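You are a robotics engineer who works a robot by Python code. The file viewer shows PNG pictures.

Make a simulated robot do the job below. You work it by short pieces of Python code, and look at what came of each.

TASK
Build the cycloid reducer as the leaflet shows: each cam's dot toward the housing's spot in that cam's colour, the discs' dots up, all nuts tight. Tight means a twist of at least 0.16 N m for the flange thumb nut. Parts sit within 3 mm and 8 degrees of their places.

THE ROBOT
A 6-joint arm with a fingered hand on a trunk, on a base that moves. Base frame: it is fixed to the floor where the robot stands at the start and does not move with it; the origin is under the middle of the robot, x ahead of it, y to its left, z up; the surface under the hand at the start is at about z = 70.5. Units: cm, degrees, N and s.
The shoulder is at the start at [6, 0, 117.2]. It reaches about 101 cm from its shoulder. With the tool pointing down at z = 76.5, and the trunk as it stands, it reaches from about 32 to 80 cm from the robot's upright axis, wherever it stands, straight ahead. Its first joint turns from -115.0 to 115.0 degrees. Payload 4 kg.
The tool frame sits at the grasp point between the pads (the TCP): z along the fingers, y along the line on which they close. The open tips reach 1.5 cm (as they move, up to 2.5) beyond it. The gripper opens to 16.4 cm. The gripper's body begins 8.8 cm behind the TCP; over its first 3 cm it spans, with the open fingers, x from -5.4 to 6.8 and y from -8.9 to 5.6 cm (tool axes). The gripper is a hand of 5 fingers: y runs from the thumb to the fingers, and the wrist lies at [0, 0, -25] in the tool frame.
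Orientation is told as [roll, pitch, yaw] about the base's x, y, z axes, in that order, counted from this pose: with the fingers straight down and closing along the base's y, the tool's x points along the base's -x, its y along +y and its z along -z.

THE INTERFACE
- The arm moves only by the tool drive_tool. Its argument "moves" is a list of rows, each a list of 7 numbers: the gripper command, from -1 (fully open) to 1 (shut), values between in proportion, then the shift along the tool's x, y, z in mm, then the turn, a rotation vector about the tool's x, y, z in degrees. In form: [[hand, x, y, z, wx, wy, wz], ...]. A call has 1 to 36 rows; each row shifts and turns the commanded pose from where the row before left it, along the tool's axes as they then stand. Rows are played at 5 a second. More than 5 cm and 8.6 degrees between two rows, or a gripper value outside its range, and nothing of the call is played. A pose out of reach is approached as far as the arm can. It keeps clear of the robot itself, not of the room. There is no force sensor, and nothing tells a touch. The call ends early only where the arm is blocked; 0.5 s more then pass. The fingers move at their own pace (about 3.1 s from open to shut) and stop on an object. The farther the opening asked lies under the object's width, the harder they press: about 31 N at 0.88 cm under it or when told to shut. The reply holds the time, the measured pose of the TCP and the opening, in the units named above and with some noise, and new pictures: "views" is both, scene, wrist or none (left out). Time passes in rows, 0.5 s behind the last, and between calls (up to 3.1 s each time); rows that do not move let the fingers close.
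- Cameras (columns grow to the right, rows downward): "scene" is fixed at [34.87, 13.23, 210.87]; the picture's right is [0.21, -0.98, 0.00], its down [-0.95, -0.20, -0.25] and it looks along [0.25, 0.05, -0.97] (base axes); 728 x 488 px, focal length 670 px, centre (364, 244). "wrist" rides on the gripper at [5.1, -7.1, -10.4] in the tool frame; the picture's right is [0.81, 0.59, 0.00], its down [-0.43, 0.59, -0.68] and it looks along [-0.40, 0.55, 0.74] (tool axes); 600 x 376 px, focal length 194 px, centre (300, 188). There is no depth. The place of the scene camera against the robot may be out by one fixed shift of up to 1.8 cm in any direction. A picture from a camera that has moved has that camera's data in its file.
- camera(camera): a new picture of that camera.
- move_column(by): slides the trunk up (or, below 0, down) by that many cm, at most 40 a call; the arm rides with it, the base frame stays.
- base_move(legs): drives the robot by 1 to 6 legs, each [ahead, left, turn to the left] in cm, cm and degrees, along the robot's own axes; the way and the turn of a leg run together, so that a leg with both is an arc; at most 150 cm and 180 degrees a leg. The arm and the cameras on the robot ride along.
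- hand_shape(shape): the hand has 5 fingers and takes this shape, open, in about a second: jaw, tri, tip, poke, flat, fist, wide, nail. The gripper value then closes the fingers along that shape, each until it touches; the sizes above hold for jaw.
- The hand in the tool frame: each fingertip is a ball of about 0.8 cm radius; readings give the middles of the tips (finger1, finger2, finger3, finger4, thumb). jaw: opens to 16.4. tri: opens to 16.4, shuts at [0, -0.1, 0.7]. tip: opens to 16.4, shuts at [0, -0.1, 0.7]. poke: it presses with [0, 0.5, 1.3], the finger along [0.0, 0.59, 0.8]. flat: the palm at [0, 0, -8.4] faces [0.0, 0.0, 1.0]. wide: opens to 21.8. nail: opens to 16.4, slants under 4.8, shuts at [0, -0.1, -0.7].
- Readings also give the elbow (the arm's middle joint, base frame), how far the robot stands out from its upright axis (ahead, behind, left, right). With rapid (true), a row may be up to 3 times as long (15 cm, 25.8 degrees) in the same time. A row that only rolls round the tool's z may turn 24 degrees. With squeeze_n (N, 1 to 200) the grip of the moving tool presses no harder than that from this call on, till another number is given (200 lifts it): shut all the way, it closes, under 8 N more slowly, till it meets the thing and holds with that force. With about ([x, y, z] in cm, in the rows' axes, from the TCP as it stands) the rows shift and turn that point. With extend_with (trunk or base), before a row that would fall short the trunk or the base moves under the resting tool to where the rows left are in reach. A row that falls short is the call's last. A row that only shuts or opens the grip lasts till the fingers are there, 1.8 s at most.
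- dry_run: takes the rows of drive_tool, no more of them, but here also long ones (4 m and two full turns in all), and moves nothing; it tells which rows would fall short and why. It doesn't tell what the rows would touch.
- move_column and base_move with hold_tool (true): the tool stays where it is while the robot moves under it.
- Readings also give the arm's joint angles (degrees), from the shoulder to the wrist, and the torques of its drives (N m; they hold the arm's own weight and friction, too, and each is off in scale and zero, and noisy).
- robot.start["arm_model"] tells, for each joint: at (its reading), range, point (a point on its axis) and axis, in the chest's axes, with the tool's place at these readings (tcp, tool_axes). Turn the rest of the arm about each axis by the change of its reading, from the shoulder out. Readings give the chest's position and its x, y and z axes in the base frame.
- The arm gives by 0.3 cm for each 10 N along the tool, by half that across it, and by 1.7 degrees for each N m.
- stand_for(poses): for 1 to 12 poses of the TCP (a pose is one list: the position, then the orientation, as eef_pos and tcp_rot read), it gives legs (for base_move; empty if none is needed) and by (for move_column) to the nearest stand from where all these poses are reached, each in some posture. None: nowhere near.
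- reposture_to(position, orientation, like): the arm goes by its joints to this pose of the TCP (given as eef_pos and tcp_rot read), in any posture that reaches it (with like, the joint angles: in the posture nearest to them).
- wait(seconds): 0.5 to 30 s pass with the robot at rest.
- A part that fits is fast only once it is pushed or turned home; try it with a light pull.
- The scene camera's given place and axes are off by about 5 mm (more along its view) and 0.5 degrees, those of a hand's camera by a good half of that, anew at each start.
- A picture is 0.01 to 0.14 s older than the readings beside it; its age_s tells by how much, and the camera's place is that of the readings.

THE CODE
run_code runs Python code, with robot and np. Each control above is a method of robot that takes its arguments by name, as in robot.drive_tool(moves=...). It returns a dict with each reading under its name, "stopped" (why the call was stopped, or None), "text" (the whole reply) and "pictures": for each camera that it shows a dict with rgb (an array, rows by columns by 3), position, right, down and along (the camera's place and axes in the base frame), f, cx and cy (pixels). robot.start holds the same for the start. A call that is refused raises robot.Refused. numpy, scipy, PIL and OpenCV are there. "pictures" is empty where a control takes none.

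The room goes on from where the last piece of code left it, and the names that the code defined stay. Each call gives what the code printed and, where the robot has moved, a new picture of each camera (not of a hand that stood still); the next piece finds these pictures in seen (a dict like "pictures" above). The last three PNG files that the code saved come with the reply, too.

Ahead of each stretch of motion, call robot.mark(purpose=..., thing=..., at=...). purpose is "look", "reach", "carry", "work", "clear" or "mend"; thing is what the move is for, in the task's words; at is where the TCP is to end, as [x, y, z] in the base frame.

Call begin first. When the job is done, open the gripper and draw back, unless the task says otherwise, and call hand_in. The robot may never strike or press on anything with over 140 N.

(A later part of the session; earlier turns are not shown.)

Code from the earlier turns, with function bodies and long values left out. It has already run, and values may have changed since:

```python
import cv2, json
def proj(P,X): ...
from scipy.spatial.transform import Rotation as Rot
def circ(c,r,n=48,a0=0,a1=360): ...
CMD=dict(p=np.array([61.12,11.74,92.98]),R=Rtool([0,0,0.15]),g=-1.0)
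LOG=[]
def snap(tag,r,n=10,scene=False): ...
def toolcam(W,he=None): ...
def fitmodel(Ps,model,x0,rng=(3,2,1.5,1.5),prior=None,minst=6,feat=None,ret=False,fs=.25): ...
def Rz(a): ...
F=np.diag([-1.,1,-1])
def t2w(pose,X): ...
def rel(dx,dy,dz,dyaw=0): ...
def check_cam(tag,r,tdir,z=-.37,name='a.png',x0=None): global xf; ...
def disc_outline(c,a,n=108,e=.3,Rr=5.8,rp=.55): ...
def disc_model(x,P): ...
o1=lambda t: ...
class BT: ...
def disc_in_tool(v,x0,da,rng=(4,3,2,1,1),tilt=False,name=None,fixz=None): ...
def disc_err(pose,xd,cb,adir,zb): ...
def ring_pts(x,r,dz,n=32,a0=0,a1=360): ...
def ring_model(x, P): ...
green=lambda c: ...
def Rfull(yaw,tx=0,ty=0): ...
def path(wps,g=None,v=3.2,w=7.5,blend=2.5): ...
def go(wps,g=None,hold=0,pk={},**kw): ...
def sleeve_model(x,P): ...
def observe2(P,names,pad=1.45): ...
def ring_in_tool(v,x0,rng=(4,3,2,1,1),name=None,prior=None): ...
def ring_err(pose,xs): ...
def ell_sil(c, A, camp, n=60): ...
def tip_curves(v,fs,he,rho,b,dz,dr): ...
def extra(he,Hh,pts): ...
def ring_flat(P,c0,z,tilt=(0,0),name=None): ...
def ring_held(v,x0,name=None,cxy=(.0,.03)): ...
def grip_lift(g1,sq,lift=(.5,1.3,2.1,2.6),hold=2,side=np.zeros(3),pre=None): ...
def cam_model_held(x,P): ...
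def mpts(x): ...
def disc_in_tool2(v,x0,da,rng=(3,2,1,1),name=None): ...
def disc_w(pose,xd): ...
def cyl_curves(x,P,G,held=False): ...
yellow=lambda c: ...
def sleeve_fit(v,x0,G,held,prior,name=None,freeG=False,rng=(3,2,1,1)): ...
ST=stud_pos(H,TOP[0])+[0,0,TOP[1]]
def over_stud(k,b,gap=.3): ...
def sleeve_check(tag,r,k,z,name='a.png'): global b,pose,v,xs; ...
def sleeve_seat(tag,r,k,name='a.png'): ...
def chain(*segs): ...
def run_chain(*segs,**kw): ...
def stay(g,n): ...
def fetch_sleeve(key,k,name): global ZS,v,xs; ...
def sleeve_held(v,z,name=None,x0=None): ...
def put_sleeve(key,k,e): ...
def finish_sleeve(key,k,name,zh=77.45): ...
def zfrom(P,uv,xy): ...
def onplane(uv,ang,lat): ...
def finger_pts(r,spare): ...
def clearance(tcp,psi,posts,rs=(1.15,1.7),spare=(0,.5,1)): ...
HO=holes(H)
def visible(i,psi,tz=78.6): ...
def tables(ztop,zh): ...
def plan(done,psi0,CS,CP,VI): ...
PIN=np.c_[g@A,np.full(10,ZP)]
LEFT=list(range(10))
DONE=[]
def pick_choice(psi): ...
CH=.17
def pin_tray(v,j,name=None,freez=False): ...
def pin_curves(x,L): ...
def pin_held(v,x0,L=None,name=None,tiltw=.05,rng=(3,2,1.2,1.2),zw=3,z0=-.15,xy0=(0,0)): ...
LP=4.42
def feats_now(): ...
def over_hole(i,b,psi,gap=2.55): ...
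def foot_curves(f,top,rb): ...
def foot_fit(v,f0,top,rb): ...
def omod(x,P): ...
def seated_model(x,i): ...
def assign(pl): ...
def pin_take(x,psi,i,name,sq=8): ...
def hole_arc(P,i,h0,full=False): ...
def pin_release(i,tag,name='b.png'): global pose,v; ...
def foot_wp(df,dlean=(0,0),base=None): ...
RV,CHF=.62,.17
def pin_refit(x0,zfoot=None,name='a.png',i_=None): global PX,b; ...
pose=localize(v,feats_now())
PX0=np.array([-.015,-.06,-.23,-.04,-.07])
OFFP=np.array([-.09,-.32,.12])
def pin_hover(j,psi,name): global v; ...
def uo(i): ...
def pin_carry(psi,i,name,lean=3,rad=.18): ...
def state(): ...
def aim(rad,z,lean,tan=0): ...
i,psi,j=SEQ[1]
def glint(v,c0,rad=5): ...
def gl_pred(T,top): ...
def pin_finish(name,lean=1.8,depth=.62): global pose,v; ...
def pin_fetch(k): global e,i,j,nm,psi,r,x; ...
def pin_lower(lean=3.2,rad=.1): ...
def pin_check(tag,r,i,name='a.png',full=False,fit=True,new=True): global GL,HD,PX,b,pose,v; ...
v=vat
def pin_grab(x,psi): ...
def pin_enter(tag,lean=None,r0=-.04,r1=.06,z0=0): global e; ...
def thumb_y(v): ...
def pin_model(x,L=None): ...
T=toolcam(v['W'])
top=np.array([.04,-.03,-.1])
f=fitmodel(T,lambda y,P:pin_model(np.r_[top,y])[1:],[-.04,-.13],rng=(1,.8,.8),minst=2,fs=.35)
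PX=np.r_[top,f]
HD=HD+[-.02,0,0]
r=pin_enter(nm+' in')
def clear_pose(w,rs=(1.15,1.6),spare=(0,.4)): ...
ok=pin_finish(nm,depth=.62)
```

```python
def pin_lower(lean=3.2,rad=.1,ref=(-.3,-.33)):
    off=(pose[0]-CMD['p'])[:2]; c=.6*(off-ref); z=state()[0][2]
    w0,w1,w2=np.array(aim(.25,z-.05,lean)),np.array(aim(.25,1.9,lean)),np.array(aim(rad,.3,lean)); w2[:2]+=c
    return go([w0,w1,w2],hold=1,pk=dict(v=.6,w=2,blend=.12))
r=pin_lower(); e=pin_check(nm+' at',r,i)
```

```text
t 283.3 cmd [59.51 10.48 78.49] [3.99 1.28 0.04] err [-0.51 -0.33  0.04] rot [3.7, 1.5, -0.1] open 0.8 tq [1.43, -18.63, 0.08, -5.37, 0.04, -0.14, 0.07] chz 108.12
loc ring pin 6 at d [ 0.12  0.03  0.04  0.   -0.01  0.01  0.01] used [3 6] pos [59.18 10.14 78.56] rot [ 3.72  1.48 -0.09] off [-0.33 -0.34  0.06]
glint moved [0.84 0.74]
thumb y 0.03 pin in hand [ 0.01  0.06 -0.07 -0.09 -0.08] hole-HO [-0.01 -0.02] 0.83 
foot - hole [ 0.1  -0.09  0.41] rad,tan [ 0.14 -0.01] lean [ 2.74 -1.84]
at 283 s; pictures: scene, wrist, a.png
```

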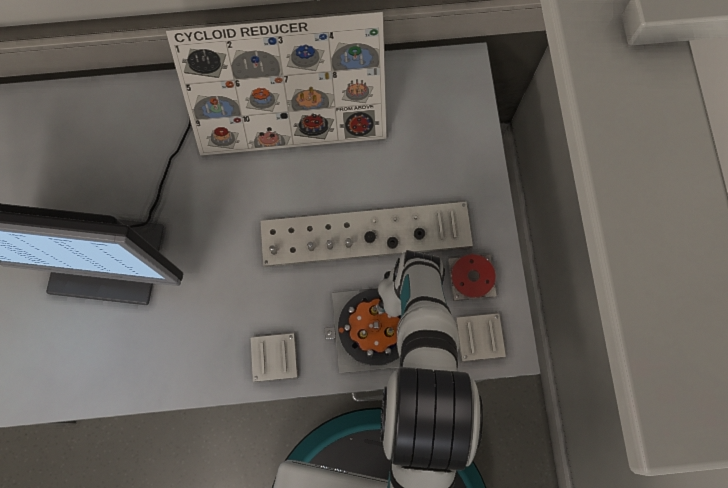

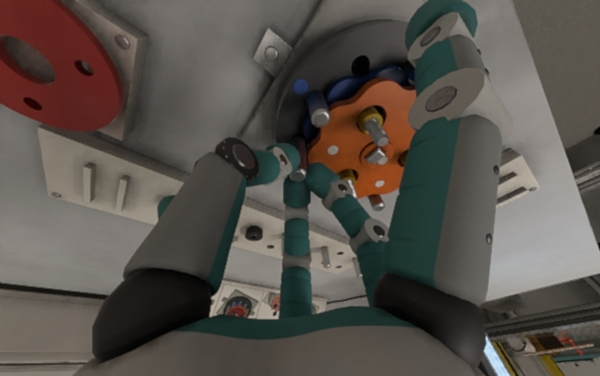

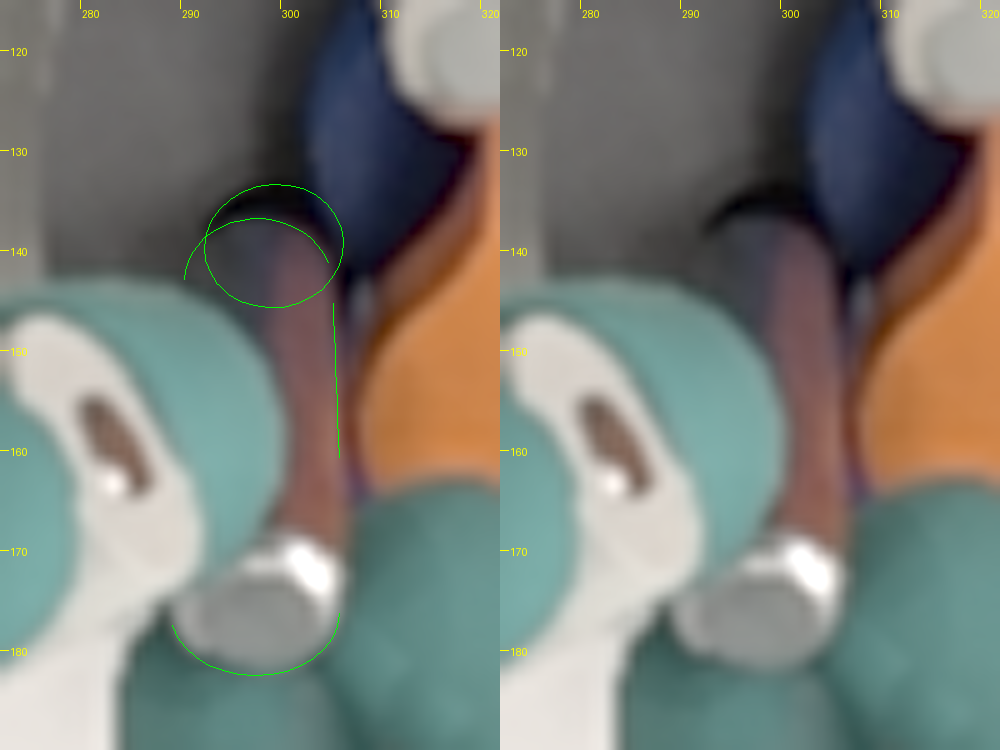

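```python
_g=glint
def glint(v,c0,rad=5):
    c,s=_g(v,c0,rad); return _g(v,c,4)
GL=glint(v,GL)[0]; PX[2]=-.15; PX[3:5]+=.08*np.array([.34,.455]); b=np.r_[PX[3:5],PX[2]-LP]; print(state())
r=pin_enter(nm+' in')
```

```text
(array([ 0.13, -0.05,  0.33]), array([ 2.38, -2.31]))
t 285.6 cmd [59.45 10.52 77.94] [3.65 1.54 0.05] err [-0.35 -0.35  0.16] rot [3.8, 1.5, -0.1] open 0.8 tq [1.41, -19.35, -0.18, -5.46, 0.03, -0.05, 0.14] chz 108.12
loc ring pin 6 in d [ 0.01  0.04 -0.03  0.01 -0.    0.    0.02] used [3 6] pos [59.17 10.24 78.09] rot [ 3.76  1.51 -0.09] off [-0.28 -0.28  0.15]
glint moved [0.07 0.06]
thumb y 0.03 pin in hand [ 0.01  0.06 -0.15 -0.06 -0.05] hole-HO [0. 0.] 1 
foot - hole [ 0.12  0.03 -0.13] rad,tan [0.07 0.1 ] lean [ 2.42 -2.34]
at 286 s; pictures: scene, wrist, a.png
```

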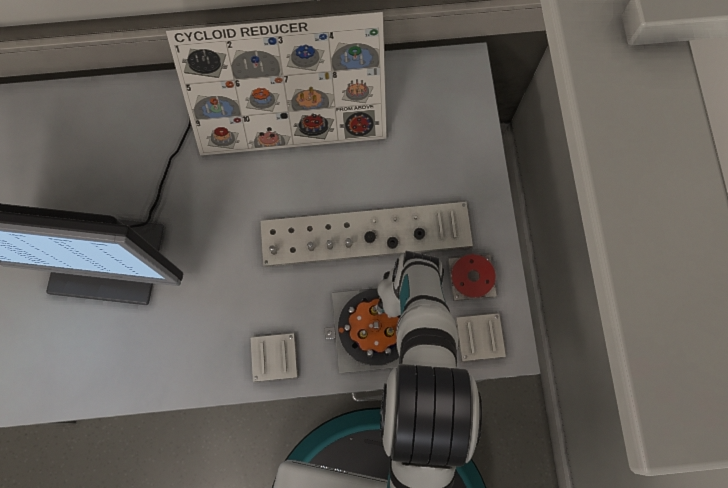

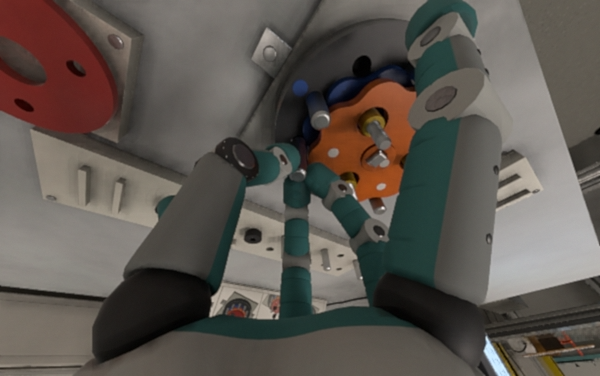

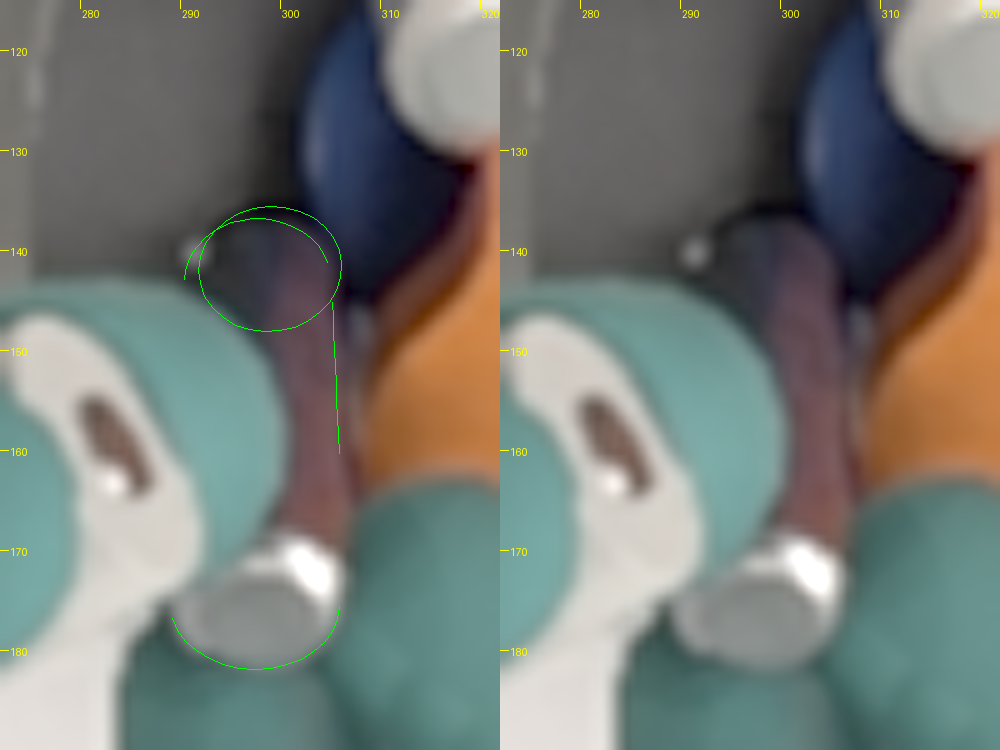

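```python
r=go([aim(.03,-.2,3.2,.02),aim(.03,-.38,3,.02)],hold=1,pk=dict(v=.09,w=1,blend=.03)); e=pin_check(nm+' in2',r,i,fit=False)
```

```text
t 287.1 cmd [59.37 10.53 77.69] [3.1  1.52 0.04] err [-0.45 -0.33  0.14] rot [3.0, 1.8, -0.2] open 0.79 tq [0.72, -19.08, -0.26, -5.23, -0.03, -0.11, 0.14] chz 108.12
loc ring pin 6 in2 d [ 0.04  0.09  0.02  0.01  0.   -0.    0.01] used [3 6] pos [59.05 10.31 77.87] rot [ 3.03  1.9  -0.19] off [-0.31 -0.22  0.17]
glint moved [-0.36 -0.33]
thumb y 0.03 pin in hand [ 0.01  0.06 -0.15 -0.06 -0.05] hole-HO [0. 0.] 1 
foot - hole [-0.03  0.05 -0.36] rad,tan [-0.06  0.02] lean [ 2.8  -1.63]
at 287 s; pictures: scene, wrist, a.png
```

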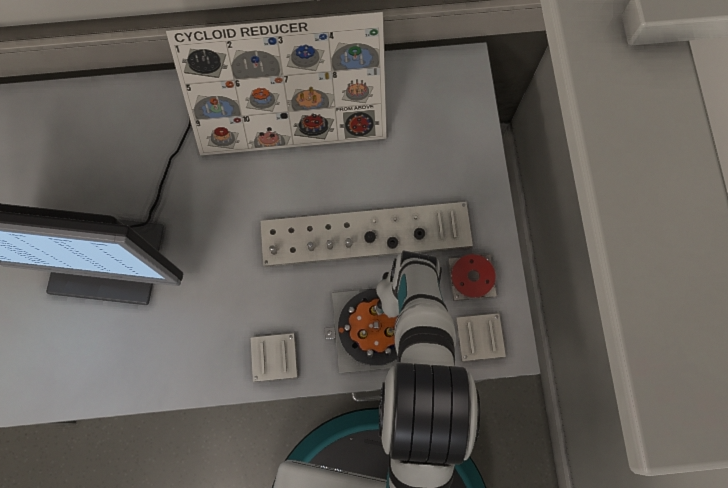

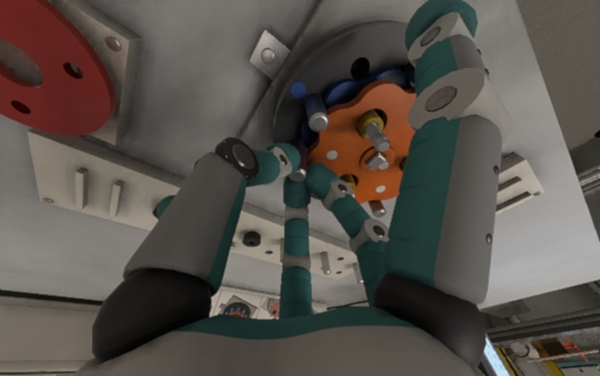

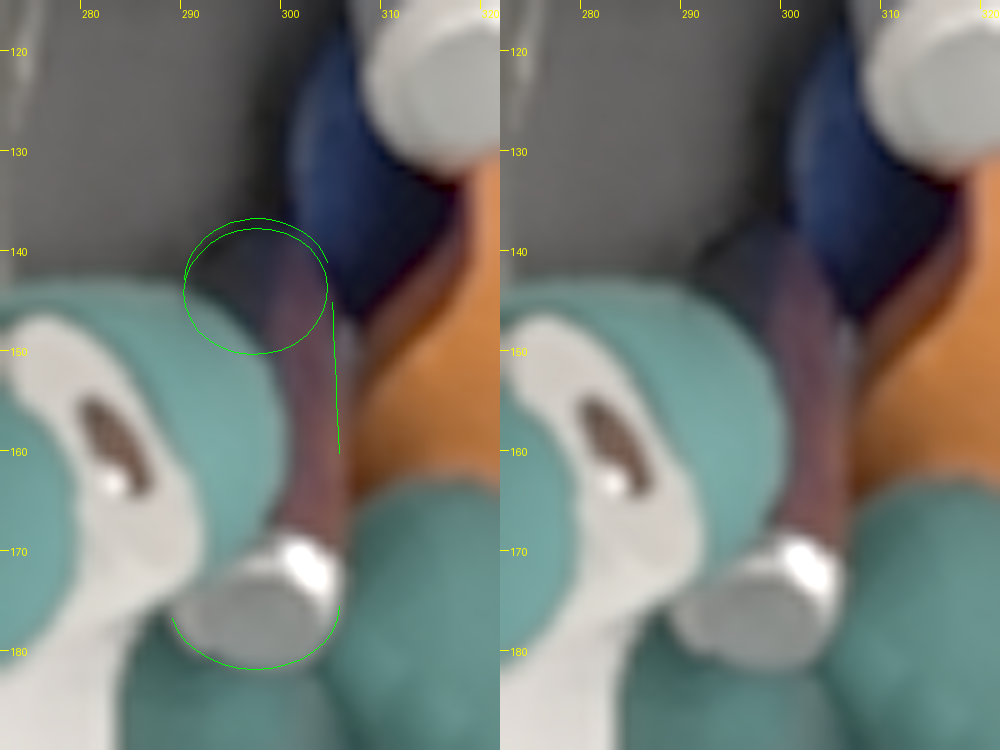

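```python
ok=pin_finish(nm,depth=.62); OFFP=np.array([-.32,-.28,.12])
if ok:
    pin_fetch(5); print(clear_pose(aim(0,-.62,3.2)),clear_pose(aim(0,-.62,1.8)))
```

```text
t 288.2 cmd [59.31 10.51 77.44] [2.55 0.16 0.  ] err [-0.51 -0.31  0.13] rot [2.5, 0.4, -0.1] open 0.79 tq [1.23, -19.26, -0.02, -4.79, 0.06, -0.14, 0.06] chz 108.12
t 290.1 cmd [59.31 10.51 77.54] [2.55 0.16 0.  ] err [-0.29 -0.27  0.02] rot [2.5, 0.4, -0.1] open 2.34 tq [1.38, -18.46, 0.34, -5.19, -0.01, -0.13, 0.14] chz 108.12
loc ring pin 6 rel d [-0.03  0.02  0.04 -0.    0.01  0.01  0.02] used [3 6] pos [59.02 10.26 77.6 ] rot [ 2.49  0.39 -0.15] off [-0.28 -0.25  0.06]
fit [58.909, 10.455, 77.008] n 18 med 0.1 inl 0.83
top above housing 3.344069236877189
t 293.6 cmd [65.8  38.78 77.4 ] [0. 0. 9.] err [-0.21 -0.55  0.  ] rot [0.1, 0.1, 9.0] open 2.34 tq [1.4, -25.88, -0.02, -8.08, 0.01, 0.03, 0.08] chz 108.12
fit [0.156, 0.017, -1.707] n 37 med 0.13 inl 0.95
expected [ 0.23  0.03 -1.82] top z 75.66163303277193
t 297.1 cmd [65.95 38.8  78.08] [0. 0. 9.] err [-0.37 -0.26 -0.01] rot [0.1, 0.1, 9.0] open 0.71 tq [1.46, -25.81, -0.35, -7.95, 0.08, -0.01, 0.05] chz 108.12
carry z 82.6 3.0717875127259626 1.3995817846868597
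t 300.3 cmd [49.58 18.   80.76] [-2.15 -2.09  9.04] err [-0.33 -0.35 -0.09] rot [-2.3, -1.7, 9.1] open 0.7 tq [1.47, -15.66, 0.21, -4.96, -0.15, -0.01, 0.12] chz 108.19
loc ring pin 7 over d [ 0.06 -0.01  0.04  0.    0.01  0.05  0.01] used [2 3 5] pos [49.42 17.67 80.72] rot [-2.35 -1.6   9.13] off [-0.16 -0.33 -0.03]
thumb y 0.04 pin in hand [ 0.24  0.05 -0.29  0.02 -0.04] hole-HO [0. 0.] 1 
foot - hole [0.01 0.06 2.36] rad,tan [ 0.03 -0.06] lean [0.67 3.7 ]
[(0.13, 'stud0'), (0.41, 'pin8'), (1.15, 'pin0')] [(0.1, 'stud0'), (0.39, 'pin8'), (1.08, 'pin0')]
at 300 s; pictures: scene, wrist, b.png, c.png, a.png
```

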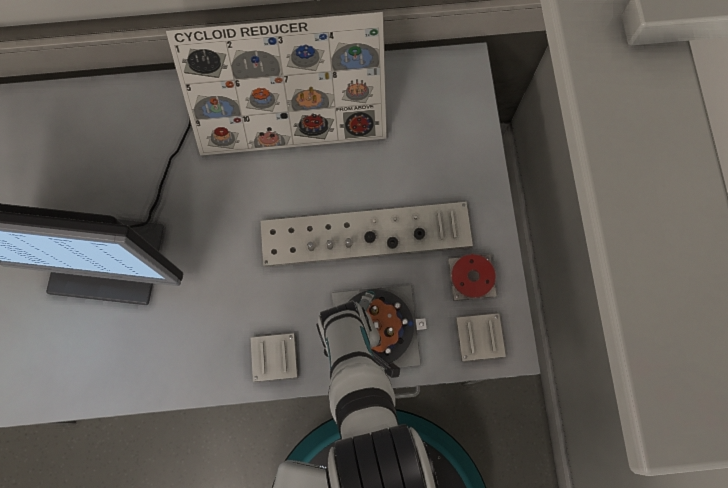

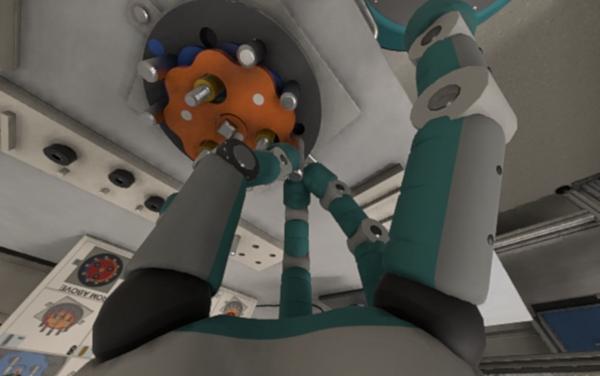

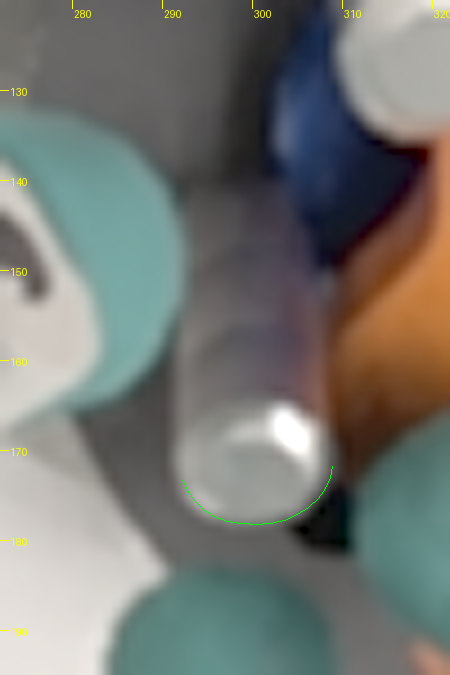

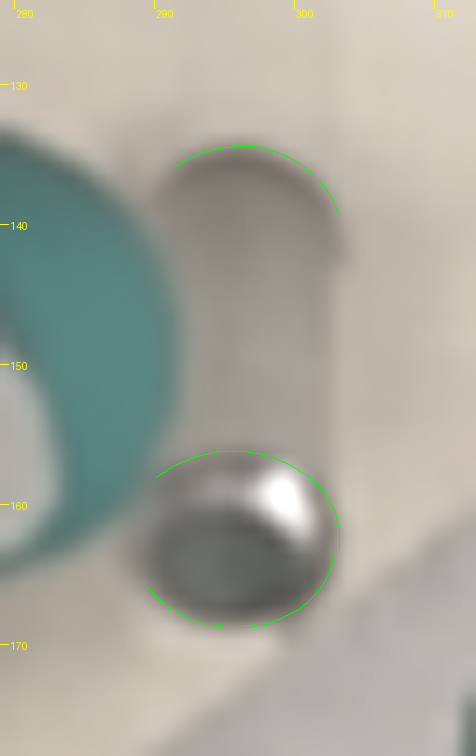

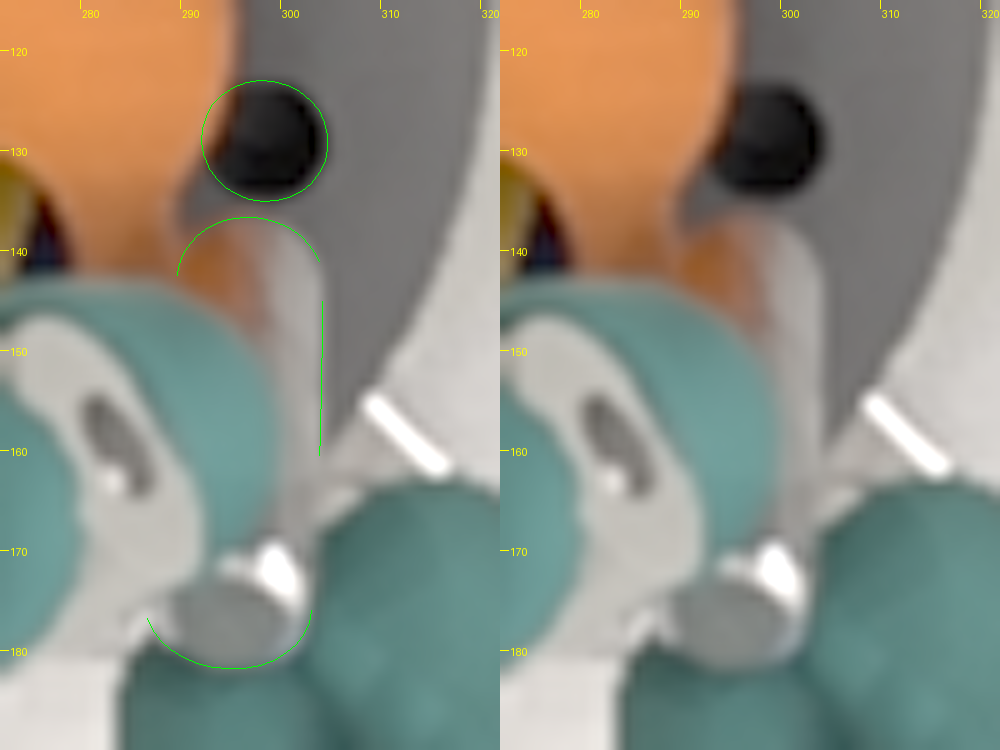

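```python
DY=0
def foot_wp(df,dlean=(0,0)):
    p,t=CMD['p'],np.array(CMD['t'],float); R1=Rfull(CMD['yaw'],*t)@F
    a0=(PX[:3]-b)/LP; a1=R1@a0; a2=Rfull(CMD['yaw']+DY,*t)@F@a0; dl=np.array(dlean)+np.degrees(a1-a2)[:2]
    t2=t+[-dl[1],dl[0]]; R2=Rfull(CMD['yaw']+DY,*t2)@F
    return (*(p+df+R1@b-R2@b),CMD['yaw']+DY,*t2)
for DY in (0,3,6,9,12): print(DY,np.round(aim(0,-.62,3.2),1),clear_pose(aim(0,-.62,3.2)),clear_pose(aim(0,-.62,1.8),rs=(1.15,1.95),spare=(0,.5,1)))
DY=0; print(LOG[-1]['r']['fingertips'])
```

```text
0 [49.3 17.8 77.8  9.  -0.  -5.6] [(0.13, 'stud0'), (0.41, 'pin8'), (1.15, 'pin0')] [(0.1, 'stud0'), (0.17, 'pin8'), (0.91, 'pin0')]
3 [49.3 17.8 77.8 12.   0.1 -5.6] [(0.47, 'pin8'), (0.55, 'stud0'), (1.15, 'stud1')] [(0.25, 'pin8'), (0.51, 'stud0'), (0.99, 'pin0')]
6 [49.3 17.8 77.8 15.   0.2 -5.5] [(0.52, 'pin8'), (0.99, 'stud0'), (1.05, 'stud1')] [(0.33, 'pin8'), (0.94, 'stud0'), (0.94, 'stud1')]
9 [49.3 17.7 77.8 18.   0.4 -5.4] [(0.59, 'pin8'), (0.95, 'stud1'), (1.38, 'pin0')] [(0.42, 'pin8'), (0.83, 'stud1'), (1.17, 'pin0')]
12 [49.3 17.7 77.8 21.   0.5 -5.2] [(0.66, 'pin8'), (0.84, 'stud1'), (1.38, 'pin1')] [(0.52, 'pin8'), (0.73, 'stud1'), (1.26, 'pin0')]
[[8.92, -2.88, 0.49], [0.6, 0.88, 0.7], [-0.77, 0.92, 0.62], [-8.87, -2.89, 0.45], [0.01, -1.02, 0.58]]
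at 300 s; pictures: none, as the robot has not moved
```

```python
def pin_lower(lean=3.2,rad=.1,ref=(-.3,-.33),dy=0):
    global DY
    DY=dy; off=(pose[0]-CMD['p'])[:2]; c=.6*(off-ref); z=state()[0][2]
    w0,w1,w2=np.array(aim(.25,max(z-.05,2.45),lean)),np.array(aim(.25,1.9,lean)),np.array(aim(rad,.3,lean)); w2[:2]+=c; DY=0
    if dy:
        for w_,s in ((w0,.2),(w1,.5)):
            w_[3]=CMD['yaw']+dy*s
    return go([w0,w1,w2],hold=1,pk=dict(v=.6,w=2,blend=.12))
r=pin_lower(ref=(-.18,-.3),dy=6); e=pin_check(nm+' at',r,i)
```

```text
t 302.2 cmd [49.25 17.81 78.68] [-1.17 -5.33 15.05] err [-0.32 -0.17  0.2 ] rot [-1.2, -5.3, 14.9] open 0.64 tq [1.07, -15.19, 0.19, -4.23, -0.17, -0.11, 0.12] chz 108.19
loc ring pin 7 at d [ 0.06  0.01 -0.1   0.03  0.04 -0.01  0.02] used [2 5] pos [49.   17.56 78.79] rot [-1.22 -5.26 14.85] off [-0.25 -0.25  0.11]
glint moved [-0.33  0.39]
thumb y 0.03 pin in hand [ 0.24  0.05 -0.29  0.11 -0.11] hole-HO [ 0.01 -0.  ] 0.83 
foot - hole [-0.03  0.1   0.45] rad,tan [ 0.08 -0.06] lean [-4.26  2.28]
at 302 s; pictures: scene, wrist, a.png
```

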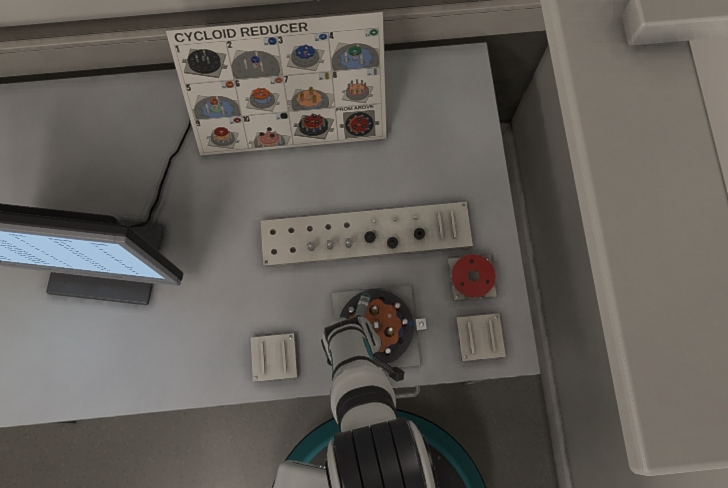

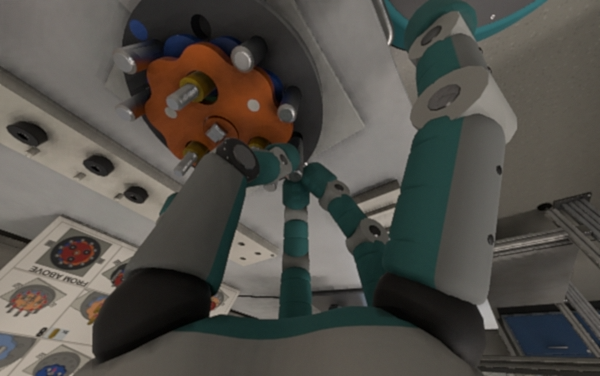

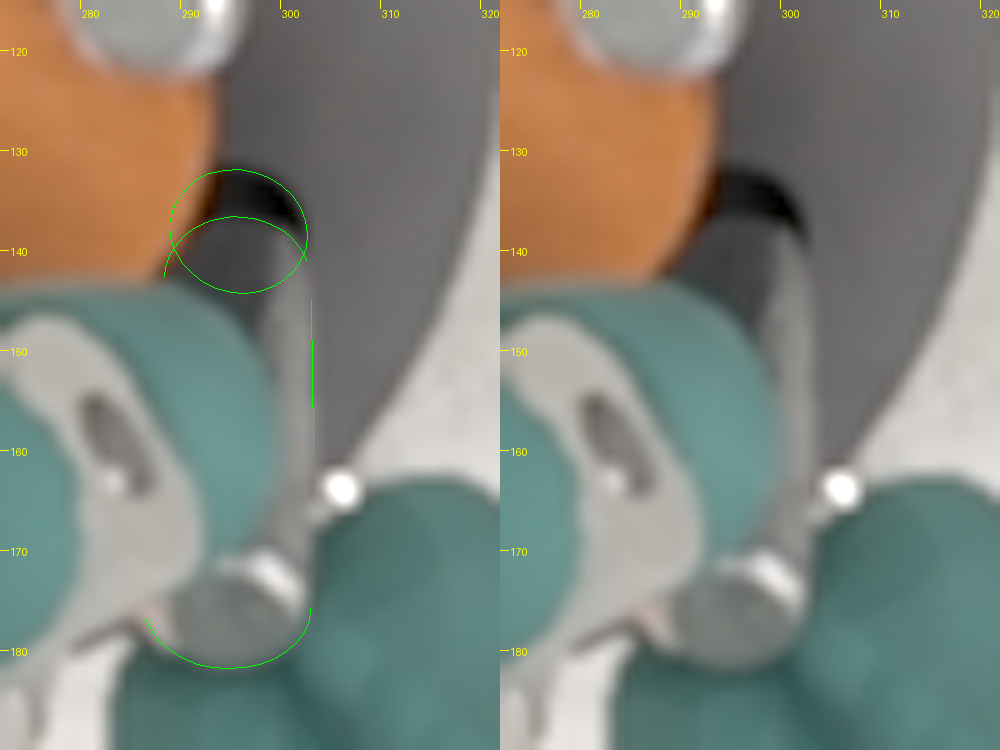

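```python
HD=HD+[.01,.025,0]
r=pin_enter(nm+' in',z0=-.05)
```

```text
t 304.7 cmd [49.3  17.8  77.96] [-1.4  -4.6  15.06] err [-0.45 -0.29  0.15] rot [-1.3, -4.2, 14.8] open 0.63 tq [1.07, -15.53, -0.12, -4.49, 0.0, -0.13, 0.04] chz 108.19
loc ring pin 7 in d [ 0.13  0.03 -0.09  0.03  0.03  0.03  0.02] used [2 5] pos [49.08 17.55 78.04] rot [-1.25 -4.15 14.83] off [-0.21 -0.25  0.07]
glint moved [-0.17 -0.01]
thumb y 0.03 pin in hand [ 0.24  0.05 -0.29  0.11 -0.11] hole-HO [0. 0.] 1 
foot - hole [-0.02  0.06 -0.31] rad,tan [ 0.05 -0.03] lean [-3.2  2.6]
at 305 s; pictures: scene, wrist, a.png
```

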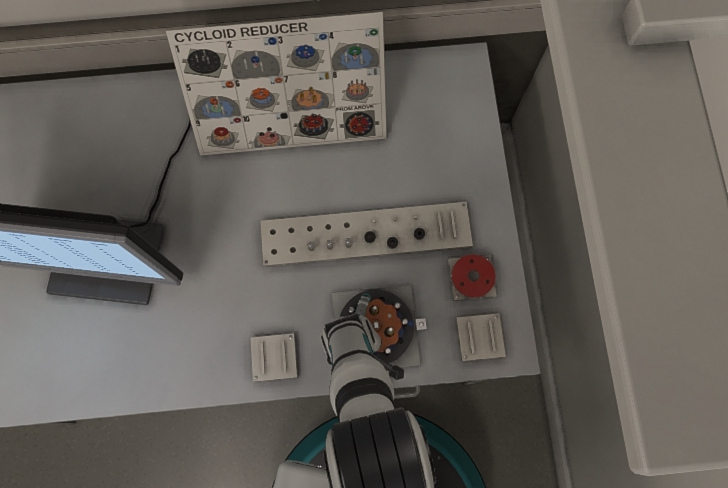

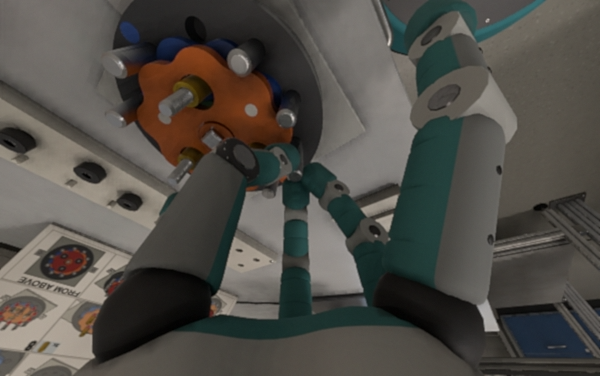

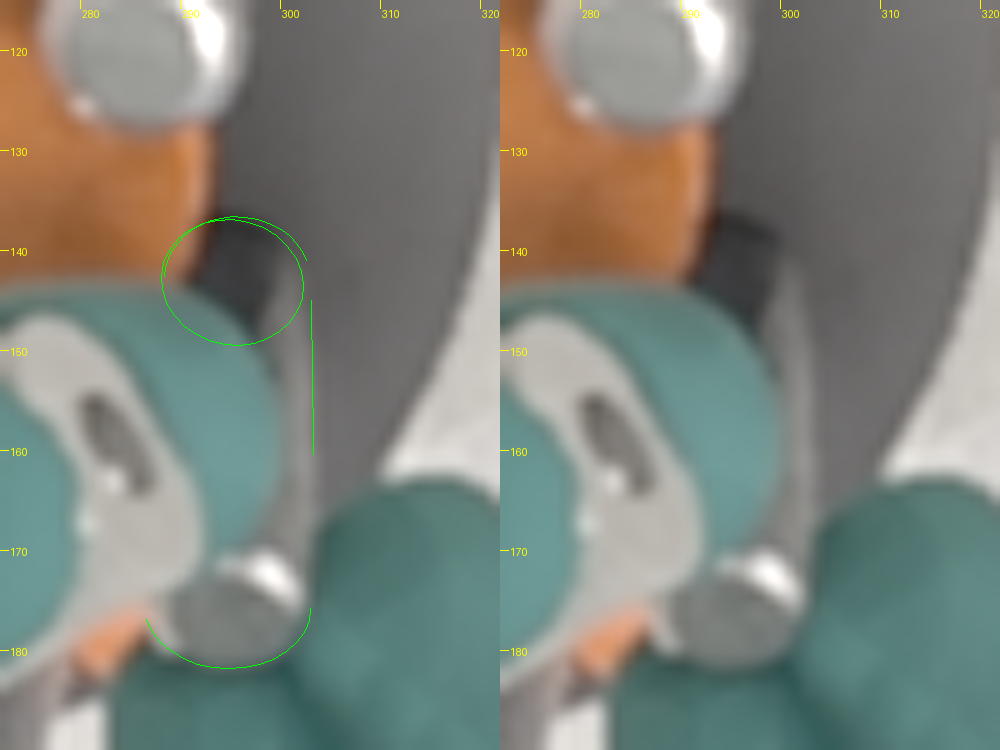

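```python
ok=pin_finish(nm,depth=.72); OFFP=np.array([-.3,-.25,.08]); PX0[2]=-.2
if ok:
    pin_fetch(6)
    for DY in (-6,-3,0,3,6): print(DY,clear_pose(aim(0,-.62,3.2)),clear_pose(aim(0,-.62,1.8),rs=(1.15,1.95),spare=(0,.5,1)))
    DY=0
```

```text
t 305.8 cmd [49.45 17.63 77.57] [ 0.53 -3.29 14.98] err [-0.31 -0.36  0.06] rot [0.2, -3.1, 14.6] open 0.63 tq [1.8, -15.61, 0.13, -4.39, -0.01, -0.14, -0.02] chz 108.19
t 307.4 cmd [49.45 17.63 77.67] [ 0.53 -3.29 14.98] err [-0.22 -0.35  0.12] rot [0.2, -3.1, 14.7] open 2.1 tq [1.87, -14.65, 0.26, -4.32, -0.02, -0.17, 0.15] chz 108.19
loc ring pin 7 rel d [ 0.06  0.08 -0.01  0.05  0.04  0.01  0.01] used [2 4 5] pos [49.25 17.36 77.81] rot [ 0.21 -3.08 14.68] off [-0.2  -0.27  0.14]
fit [49.66, 17.39, 76.977] n 15 med 0.09 inl 0.93
top above housing 3.3130845649661183
t 310.2 cmd [68.17 31.16 77.4 ] [ 0.  0. 54.] err [-0.32 -0.26 -0.09] rot [0.0, 0.2, 53.8] open 2.1 tq [1.19, -25.72, -0.2, -7.64, 0.04, -0.21, 0.17] chz 108.03
fit [0.078, -0.261, -1.612] n 24 med 0.11 inl 0.96
expected [ 0.16 -0.35 -1.82] top z 75.75481694849371
t 313.3 cmd [68.45 31.06 78.08] [ 0.  0. 54.] err [-0.42 -0.24  0.03] rot [-0.1, 0.2, 53.7] open 0.69 tq [1.14, -24.86, -0.15, -7.91, -0.07, -0.04, 0.12] chz 108.03
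carry z 84.3 0.10884617961042924 2.8070862127312384
t 317.0 cmd [52.48  8.36 80.85] [ 0.89 -2.87 53.98] err [-0.47 -0.27 -0.06] rot [0.9, -2.4, 53.8] open 0.69 tq [0.69, -15.36, 0.1, -4.93, -0.08, -0.1, 0.11] chz 108.14
loc ring pin 8 over d [ 0.04  0.11  0.03  0.01 -0.02  0.03  0.  ] used [2 4] pos [52.14  8.09 80.89] rot [ 0.85 -2.42 53.81] off [-0.34 -0.28  0.04]
thumb y 0.21 pin in hand [ 0.1   0.53 -0.2  -0.04 -0.  ] hole-HO [-0.  0.] 1 
foot - hole [-0.18 -0.21  2.61] rad,tan [ 0.26 -0.1 ] lean [-5.22  3.16]
-6 [(0.18, 'stud2'), (1.01, 'pin5'), (1.2, 'pin4')] [(0.04, 'stud2'), (0.89, 'pin5'), (1.08, 'pin7')]
-3 [(0.28, 'stud2'), (0.89, 'pin5'), (1.36, 'pin7')] [(0.15, 'stud2'), (0.76, 'pin5'), (1.17, 'pin7')]
0 [(0.38, 'stud2'), (0.77, 'pin5'), (1.29, 'pin7')] [(0.26, 'stud2'), (0.62, 'pin5'), (1.12, 'pin7')]
3 [(0.47, 'stud2'), (0.64, 'pin5'), (1.23, 'pin7')] [(0.37, 'stud2'), (0.48, 'pin5'), (1.04, 'pin7')]
6 [(0.52, 'pin5'), (0.56, 'stud2'), (1.16, 'stud0')] [(0.34, 'pin5'), (0.48, 'stud2'), (0.97, 'pin7')]
at 317 s; pictures: scene, wrist, b.png, c.png, a.png
```

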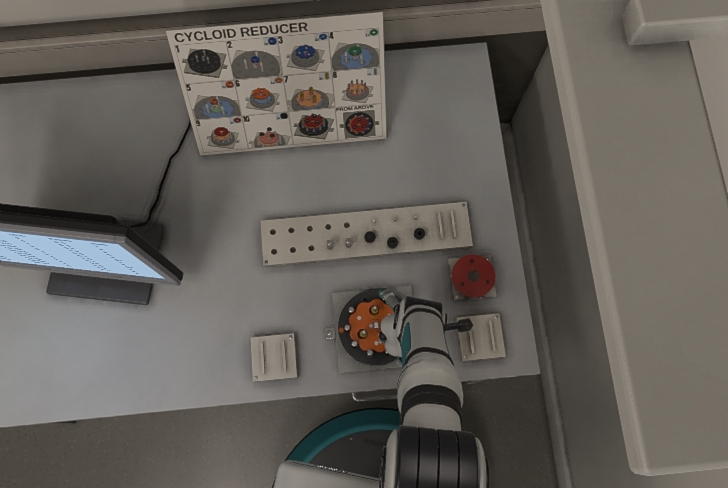

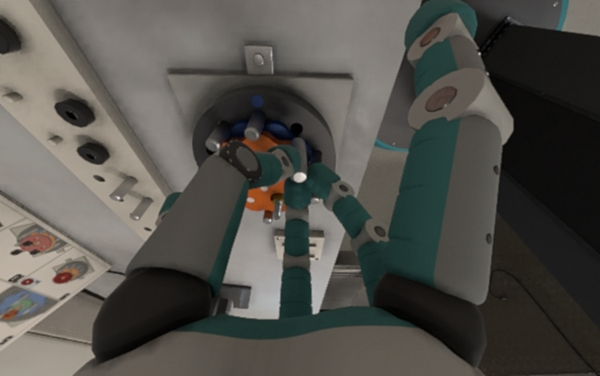

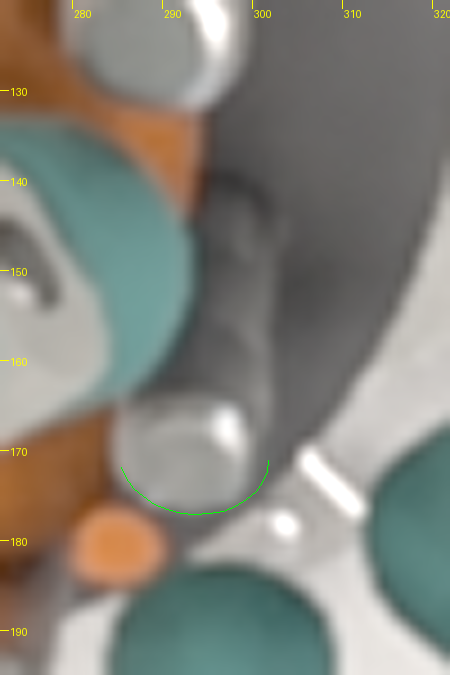

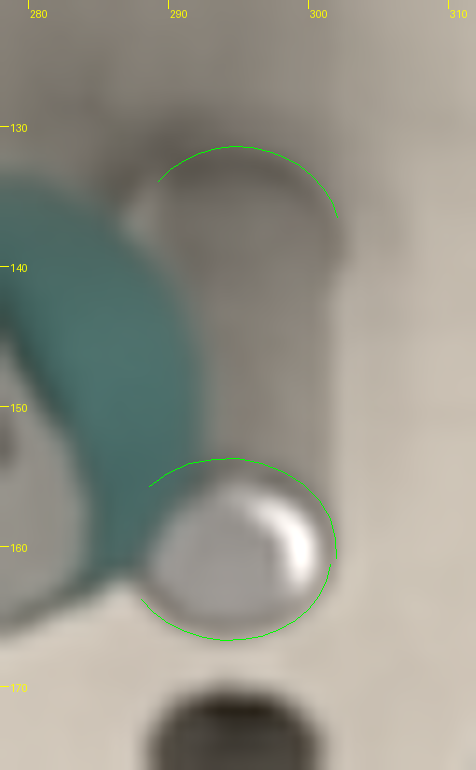

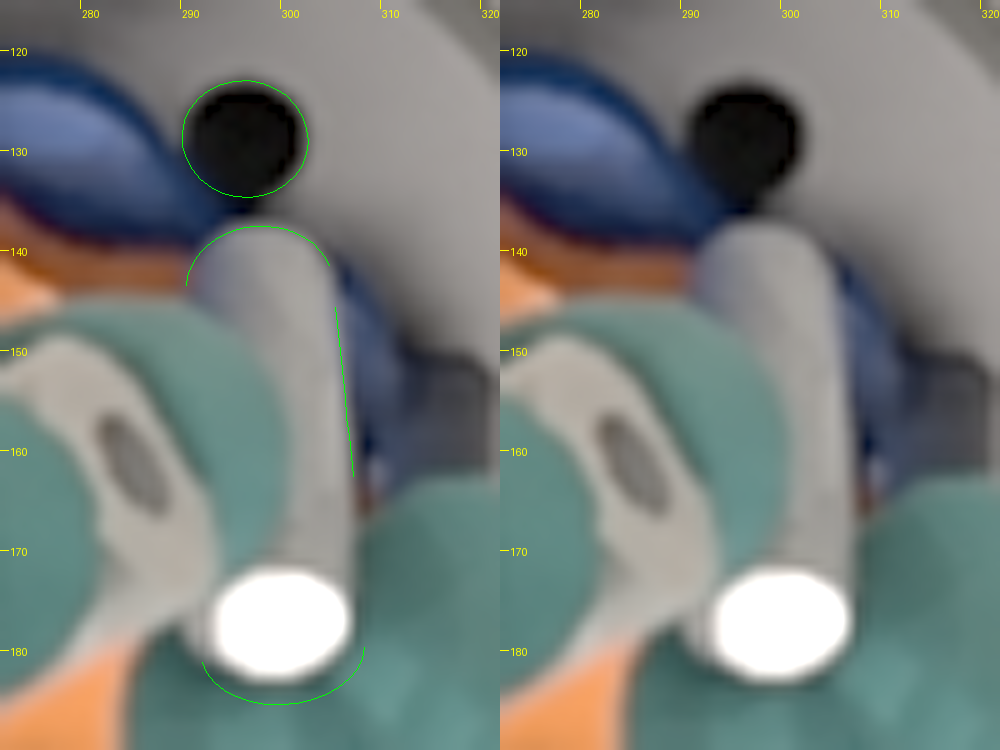

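```python
T=toolcam(v['W']); top=np.array([0.,.21,-.21]); print(proj(T,top[None]),proj(T,np.array([[.01,.06,-.15]])))
f=fitmodel(T,lambda y,P:pin_model(np.r_[top,y])[1:],PX[3:5],rng=(1.2,1,.8),minst=2,fs=.35); PX=np.r_[top,f]; b=np.r_[f,top[2]-LP]; print(state())
for DY in (0,3,6): print(DY,np.round(aim(0,-.62,3.2),1),clear_pose(aim(0,-.62,3.2)),clear_pose(aim(0,-.62,1.8),rs=(1.15,1.95),spare=(0,.5,1)))
DY=0
def facec(v):
    g=v['W']['rgbf']; return cv2.resize(np.minimum(g,150)[164:190,284:312].mean(2).astype(np.float32),None,fx=4,fy=4)
r=pin_lower(ref=(-.3,-.28),dy=3); GL=glint(v,(299,177))[0]; z0=PX[2]
v=snap(nm+' at',r); GL=glint(v,GL)[0]; e=pin_check('',r,i,new=False)
```

```text
[[298.86 177.43]] [[297.46 176.68]]
fit [-0.032, 0.041] n 30 med 0.21 inl 0.97
(array([-0.21, -0.18,  2.6 ]), array([-2.26, -0.84]))
0 [52.8  8.4 77.6 54.   5.   0.3] [(0.47, 'stud2'), (0.78, 'pin5'), (1.0, 'pin7')] [(0.38, 'stud2'), (0.6, 'pin5'), (0.85, 'pin7')]
3 [52.8  8.4 77.6 57.   5.   0.4] [(0.57, 'stud2'), (0.68, 'pin5'), (0.92, 'pin7')] [(0.48, 'pin5'), (0.49, 'stud2'), (0.75, 'pin7')]
6 [52.8  8.4 77.6 60.   4.9  0.4] [(0.58, 'pin5'), (0.67, 'stud2'), (0.85, 'pin7')] [(0.36, 'pin5'), (0.58, 'stud2'), (0.66, 'pin7')]
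t 319.0 cmd [52.74  8.28 78.54] [ 2.99 -3.96 56.9 ] err [-0.44 -0.24  0.14] rot [3.1, -3.8, 56.6] open 0.69 tq [1.52, -15.62, -0.1, -4.29, 0.06, -0.19, 0.12] chz 108.14
loc ring pin 8 at d [ 0.02  0.05  0.02  0.   -0.    0.    0.02] used [4] pos [52.37  8.06 78.71] rot [ 3.05 -3.8  56.68] off [-0.37 -0.22  0.18]
glint moved [0. 0.]
thumb y 0.19 pin in hand [ 0.    0.21 -0.21 -0.04  0.07] hole-HO [0.01 0.01] 0.89 
foot - hole [-0.11 -0.02  0.44] rad,tan [ 0.06 -0.1 ] lean [-0.8 -3.4]
at 319 s; pictures: scene, wrist, a.png
```

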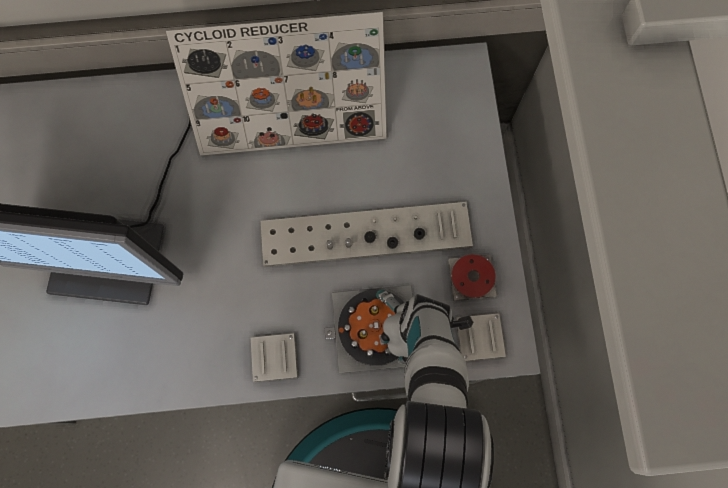

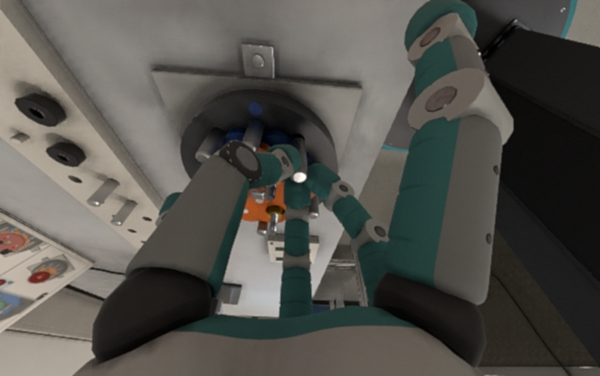

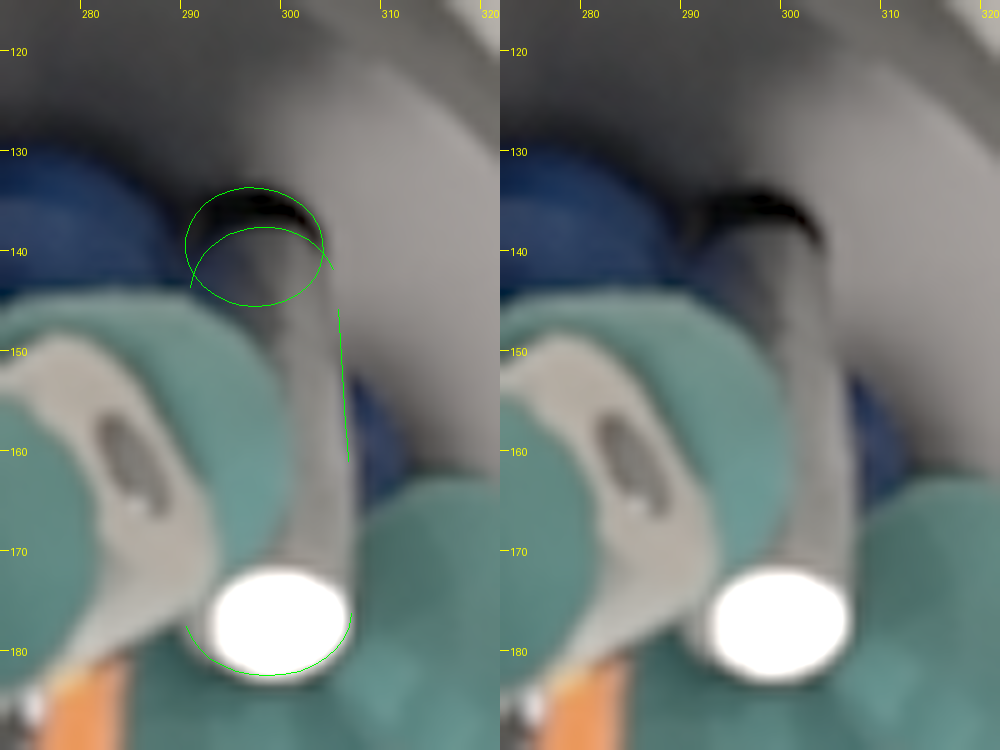

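```python
HD=HD+[-.025,0,0]
r=pin_enter(nm+' in',z0=-.03)
```

```text
t 321.5 cmd [52.78  8.25 77.85] [ 2.67 -4.04 56.91] err [-0.43 -0.22  0.13] rot [3.1, -3.8, 56.6] open 0.69 tq [1.53, -15.93, 0.05, -4.37, 0.02, -0.1, 0.13] chz 108.14
loc ring pin 8 in d [ 0.01  0.03  0.02  0.   -0.    0.    0.01] used [4] pos [52.47  8.06 77.98] rot [ 3.07 -3.79 56.65] off [-0.31 -0.19  0.12]
glint moved [-0.08 -0.23]
thumb y 0.19 pin in hand [ 0.    0.21 -0.21 -0.04  0.07] hole-HO [0. 0.] 1 
foot - hole [-0.01 -0.   -0.3 ] rad,tan [ 0.01 -0.01] lean [-0.79 -3.4 ]
at 322 s; pictures: scene, wrist, a.png
```

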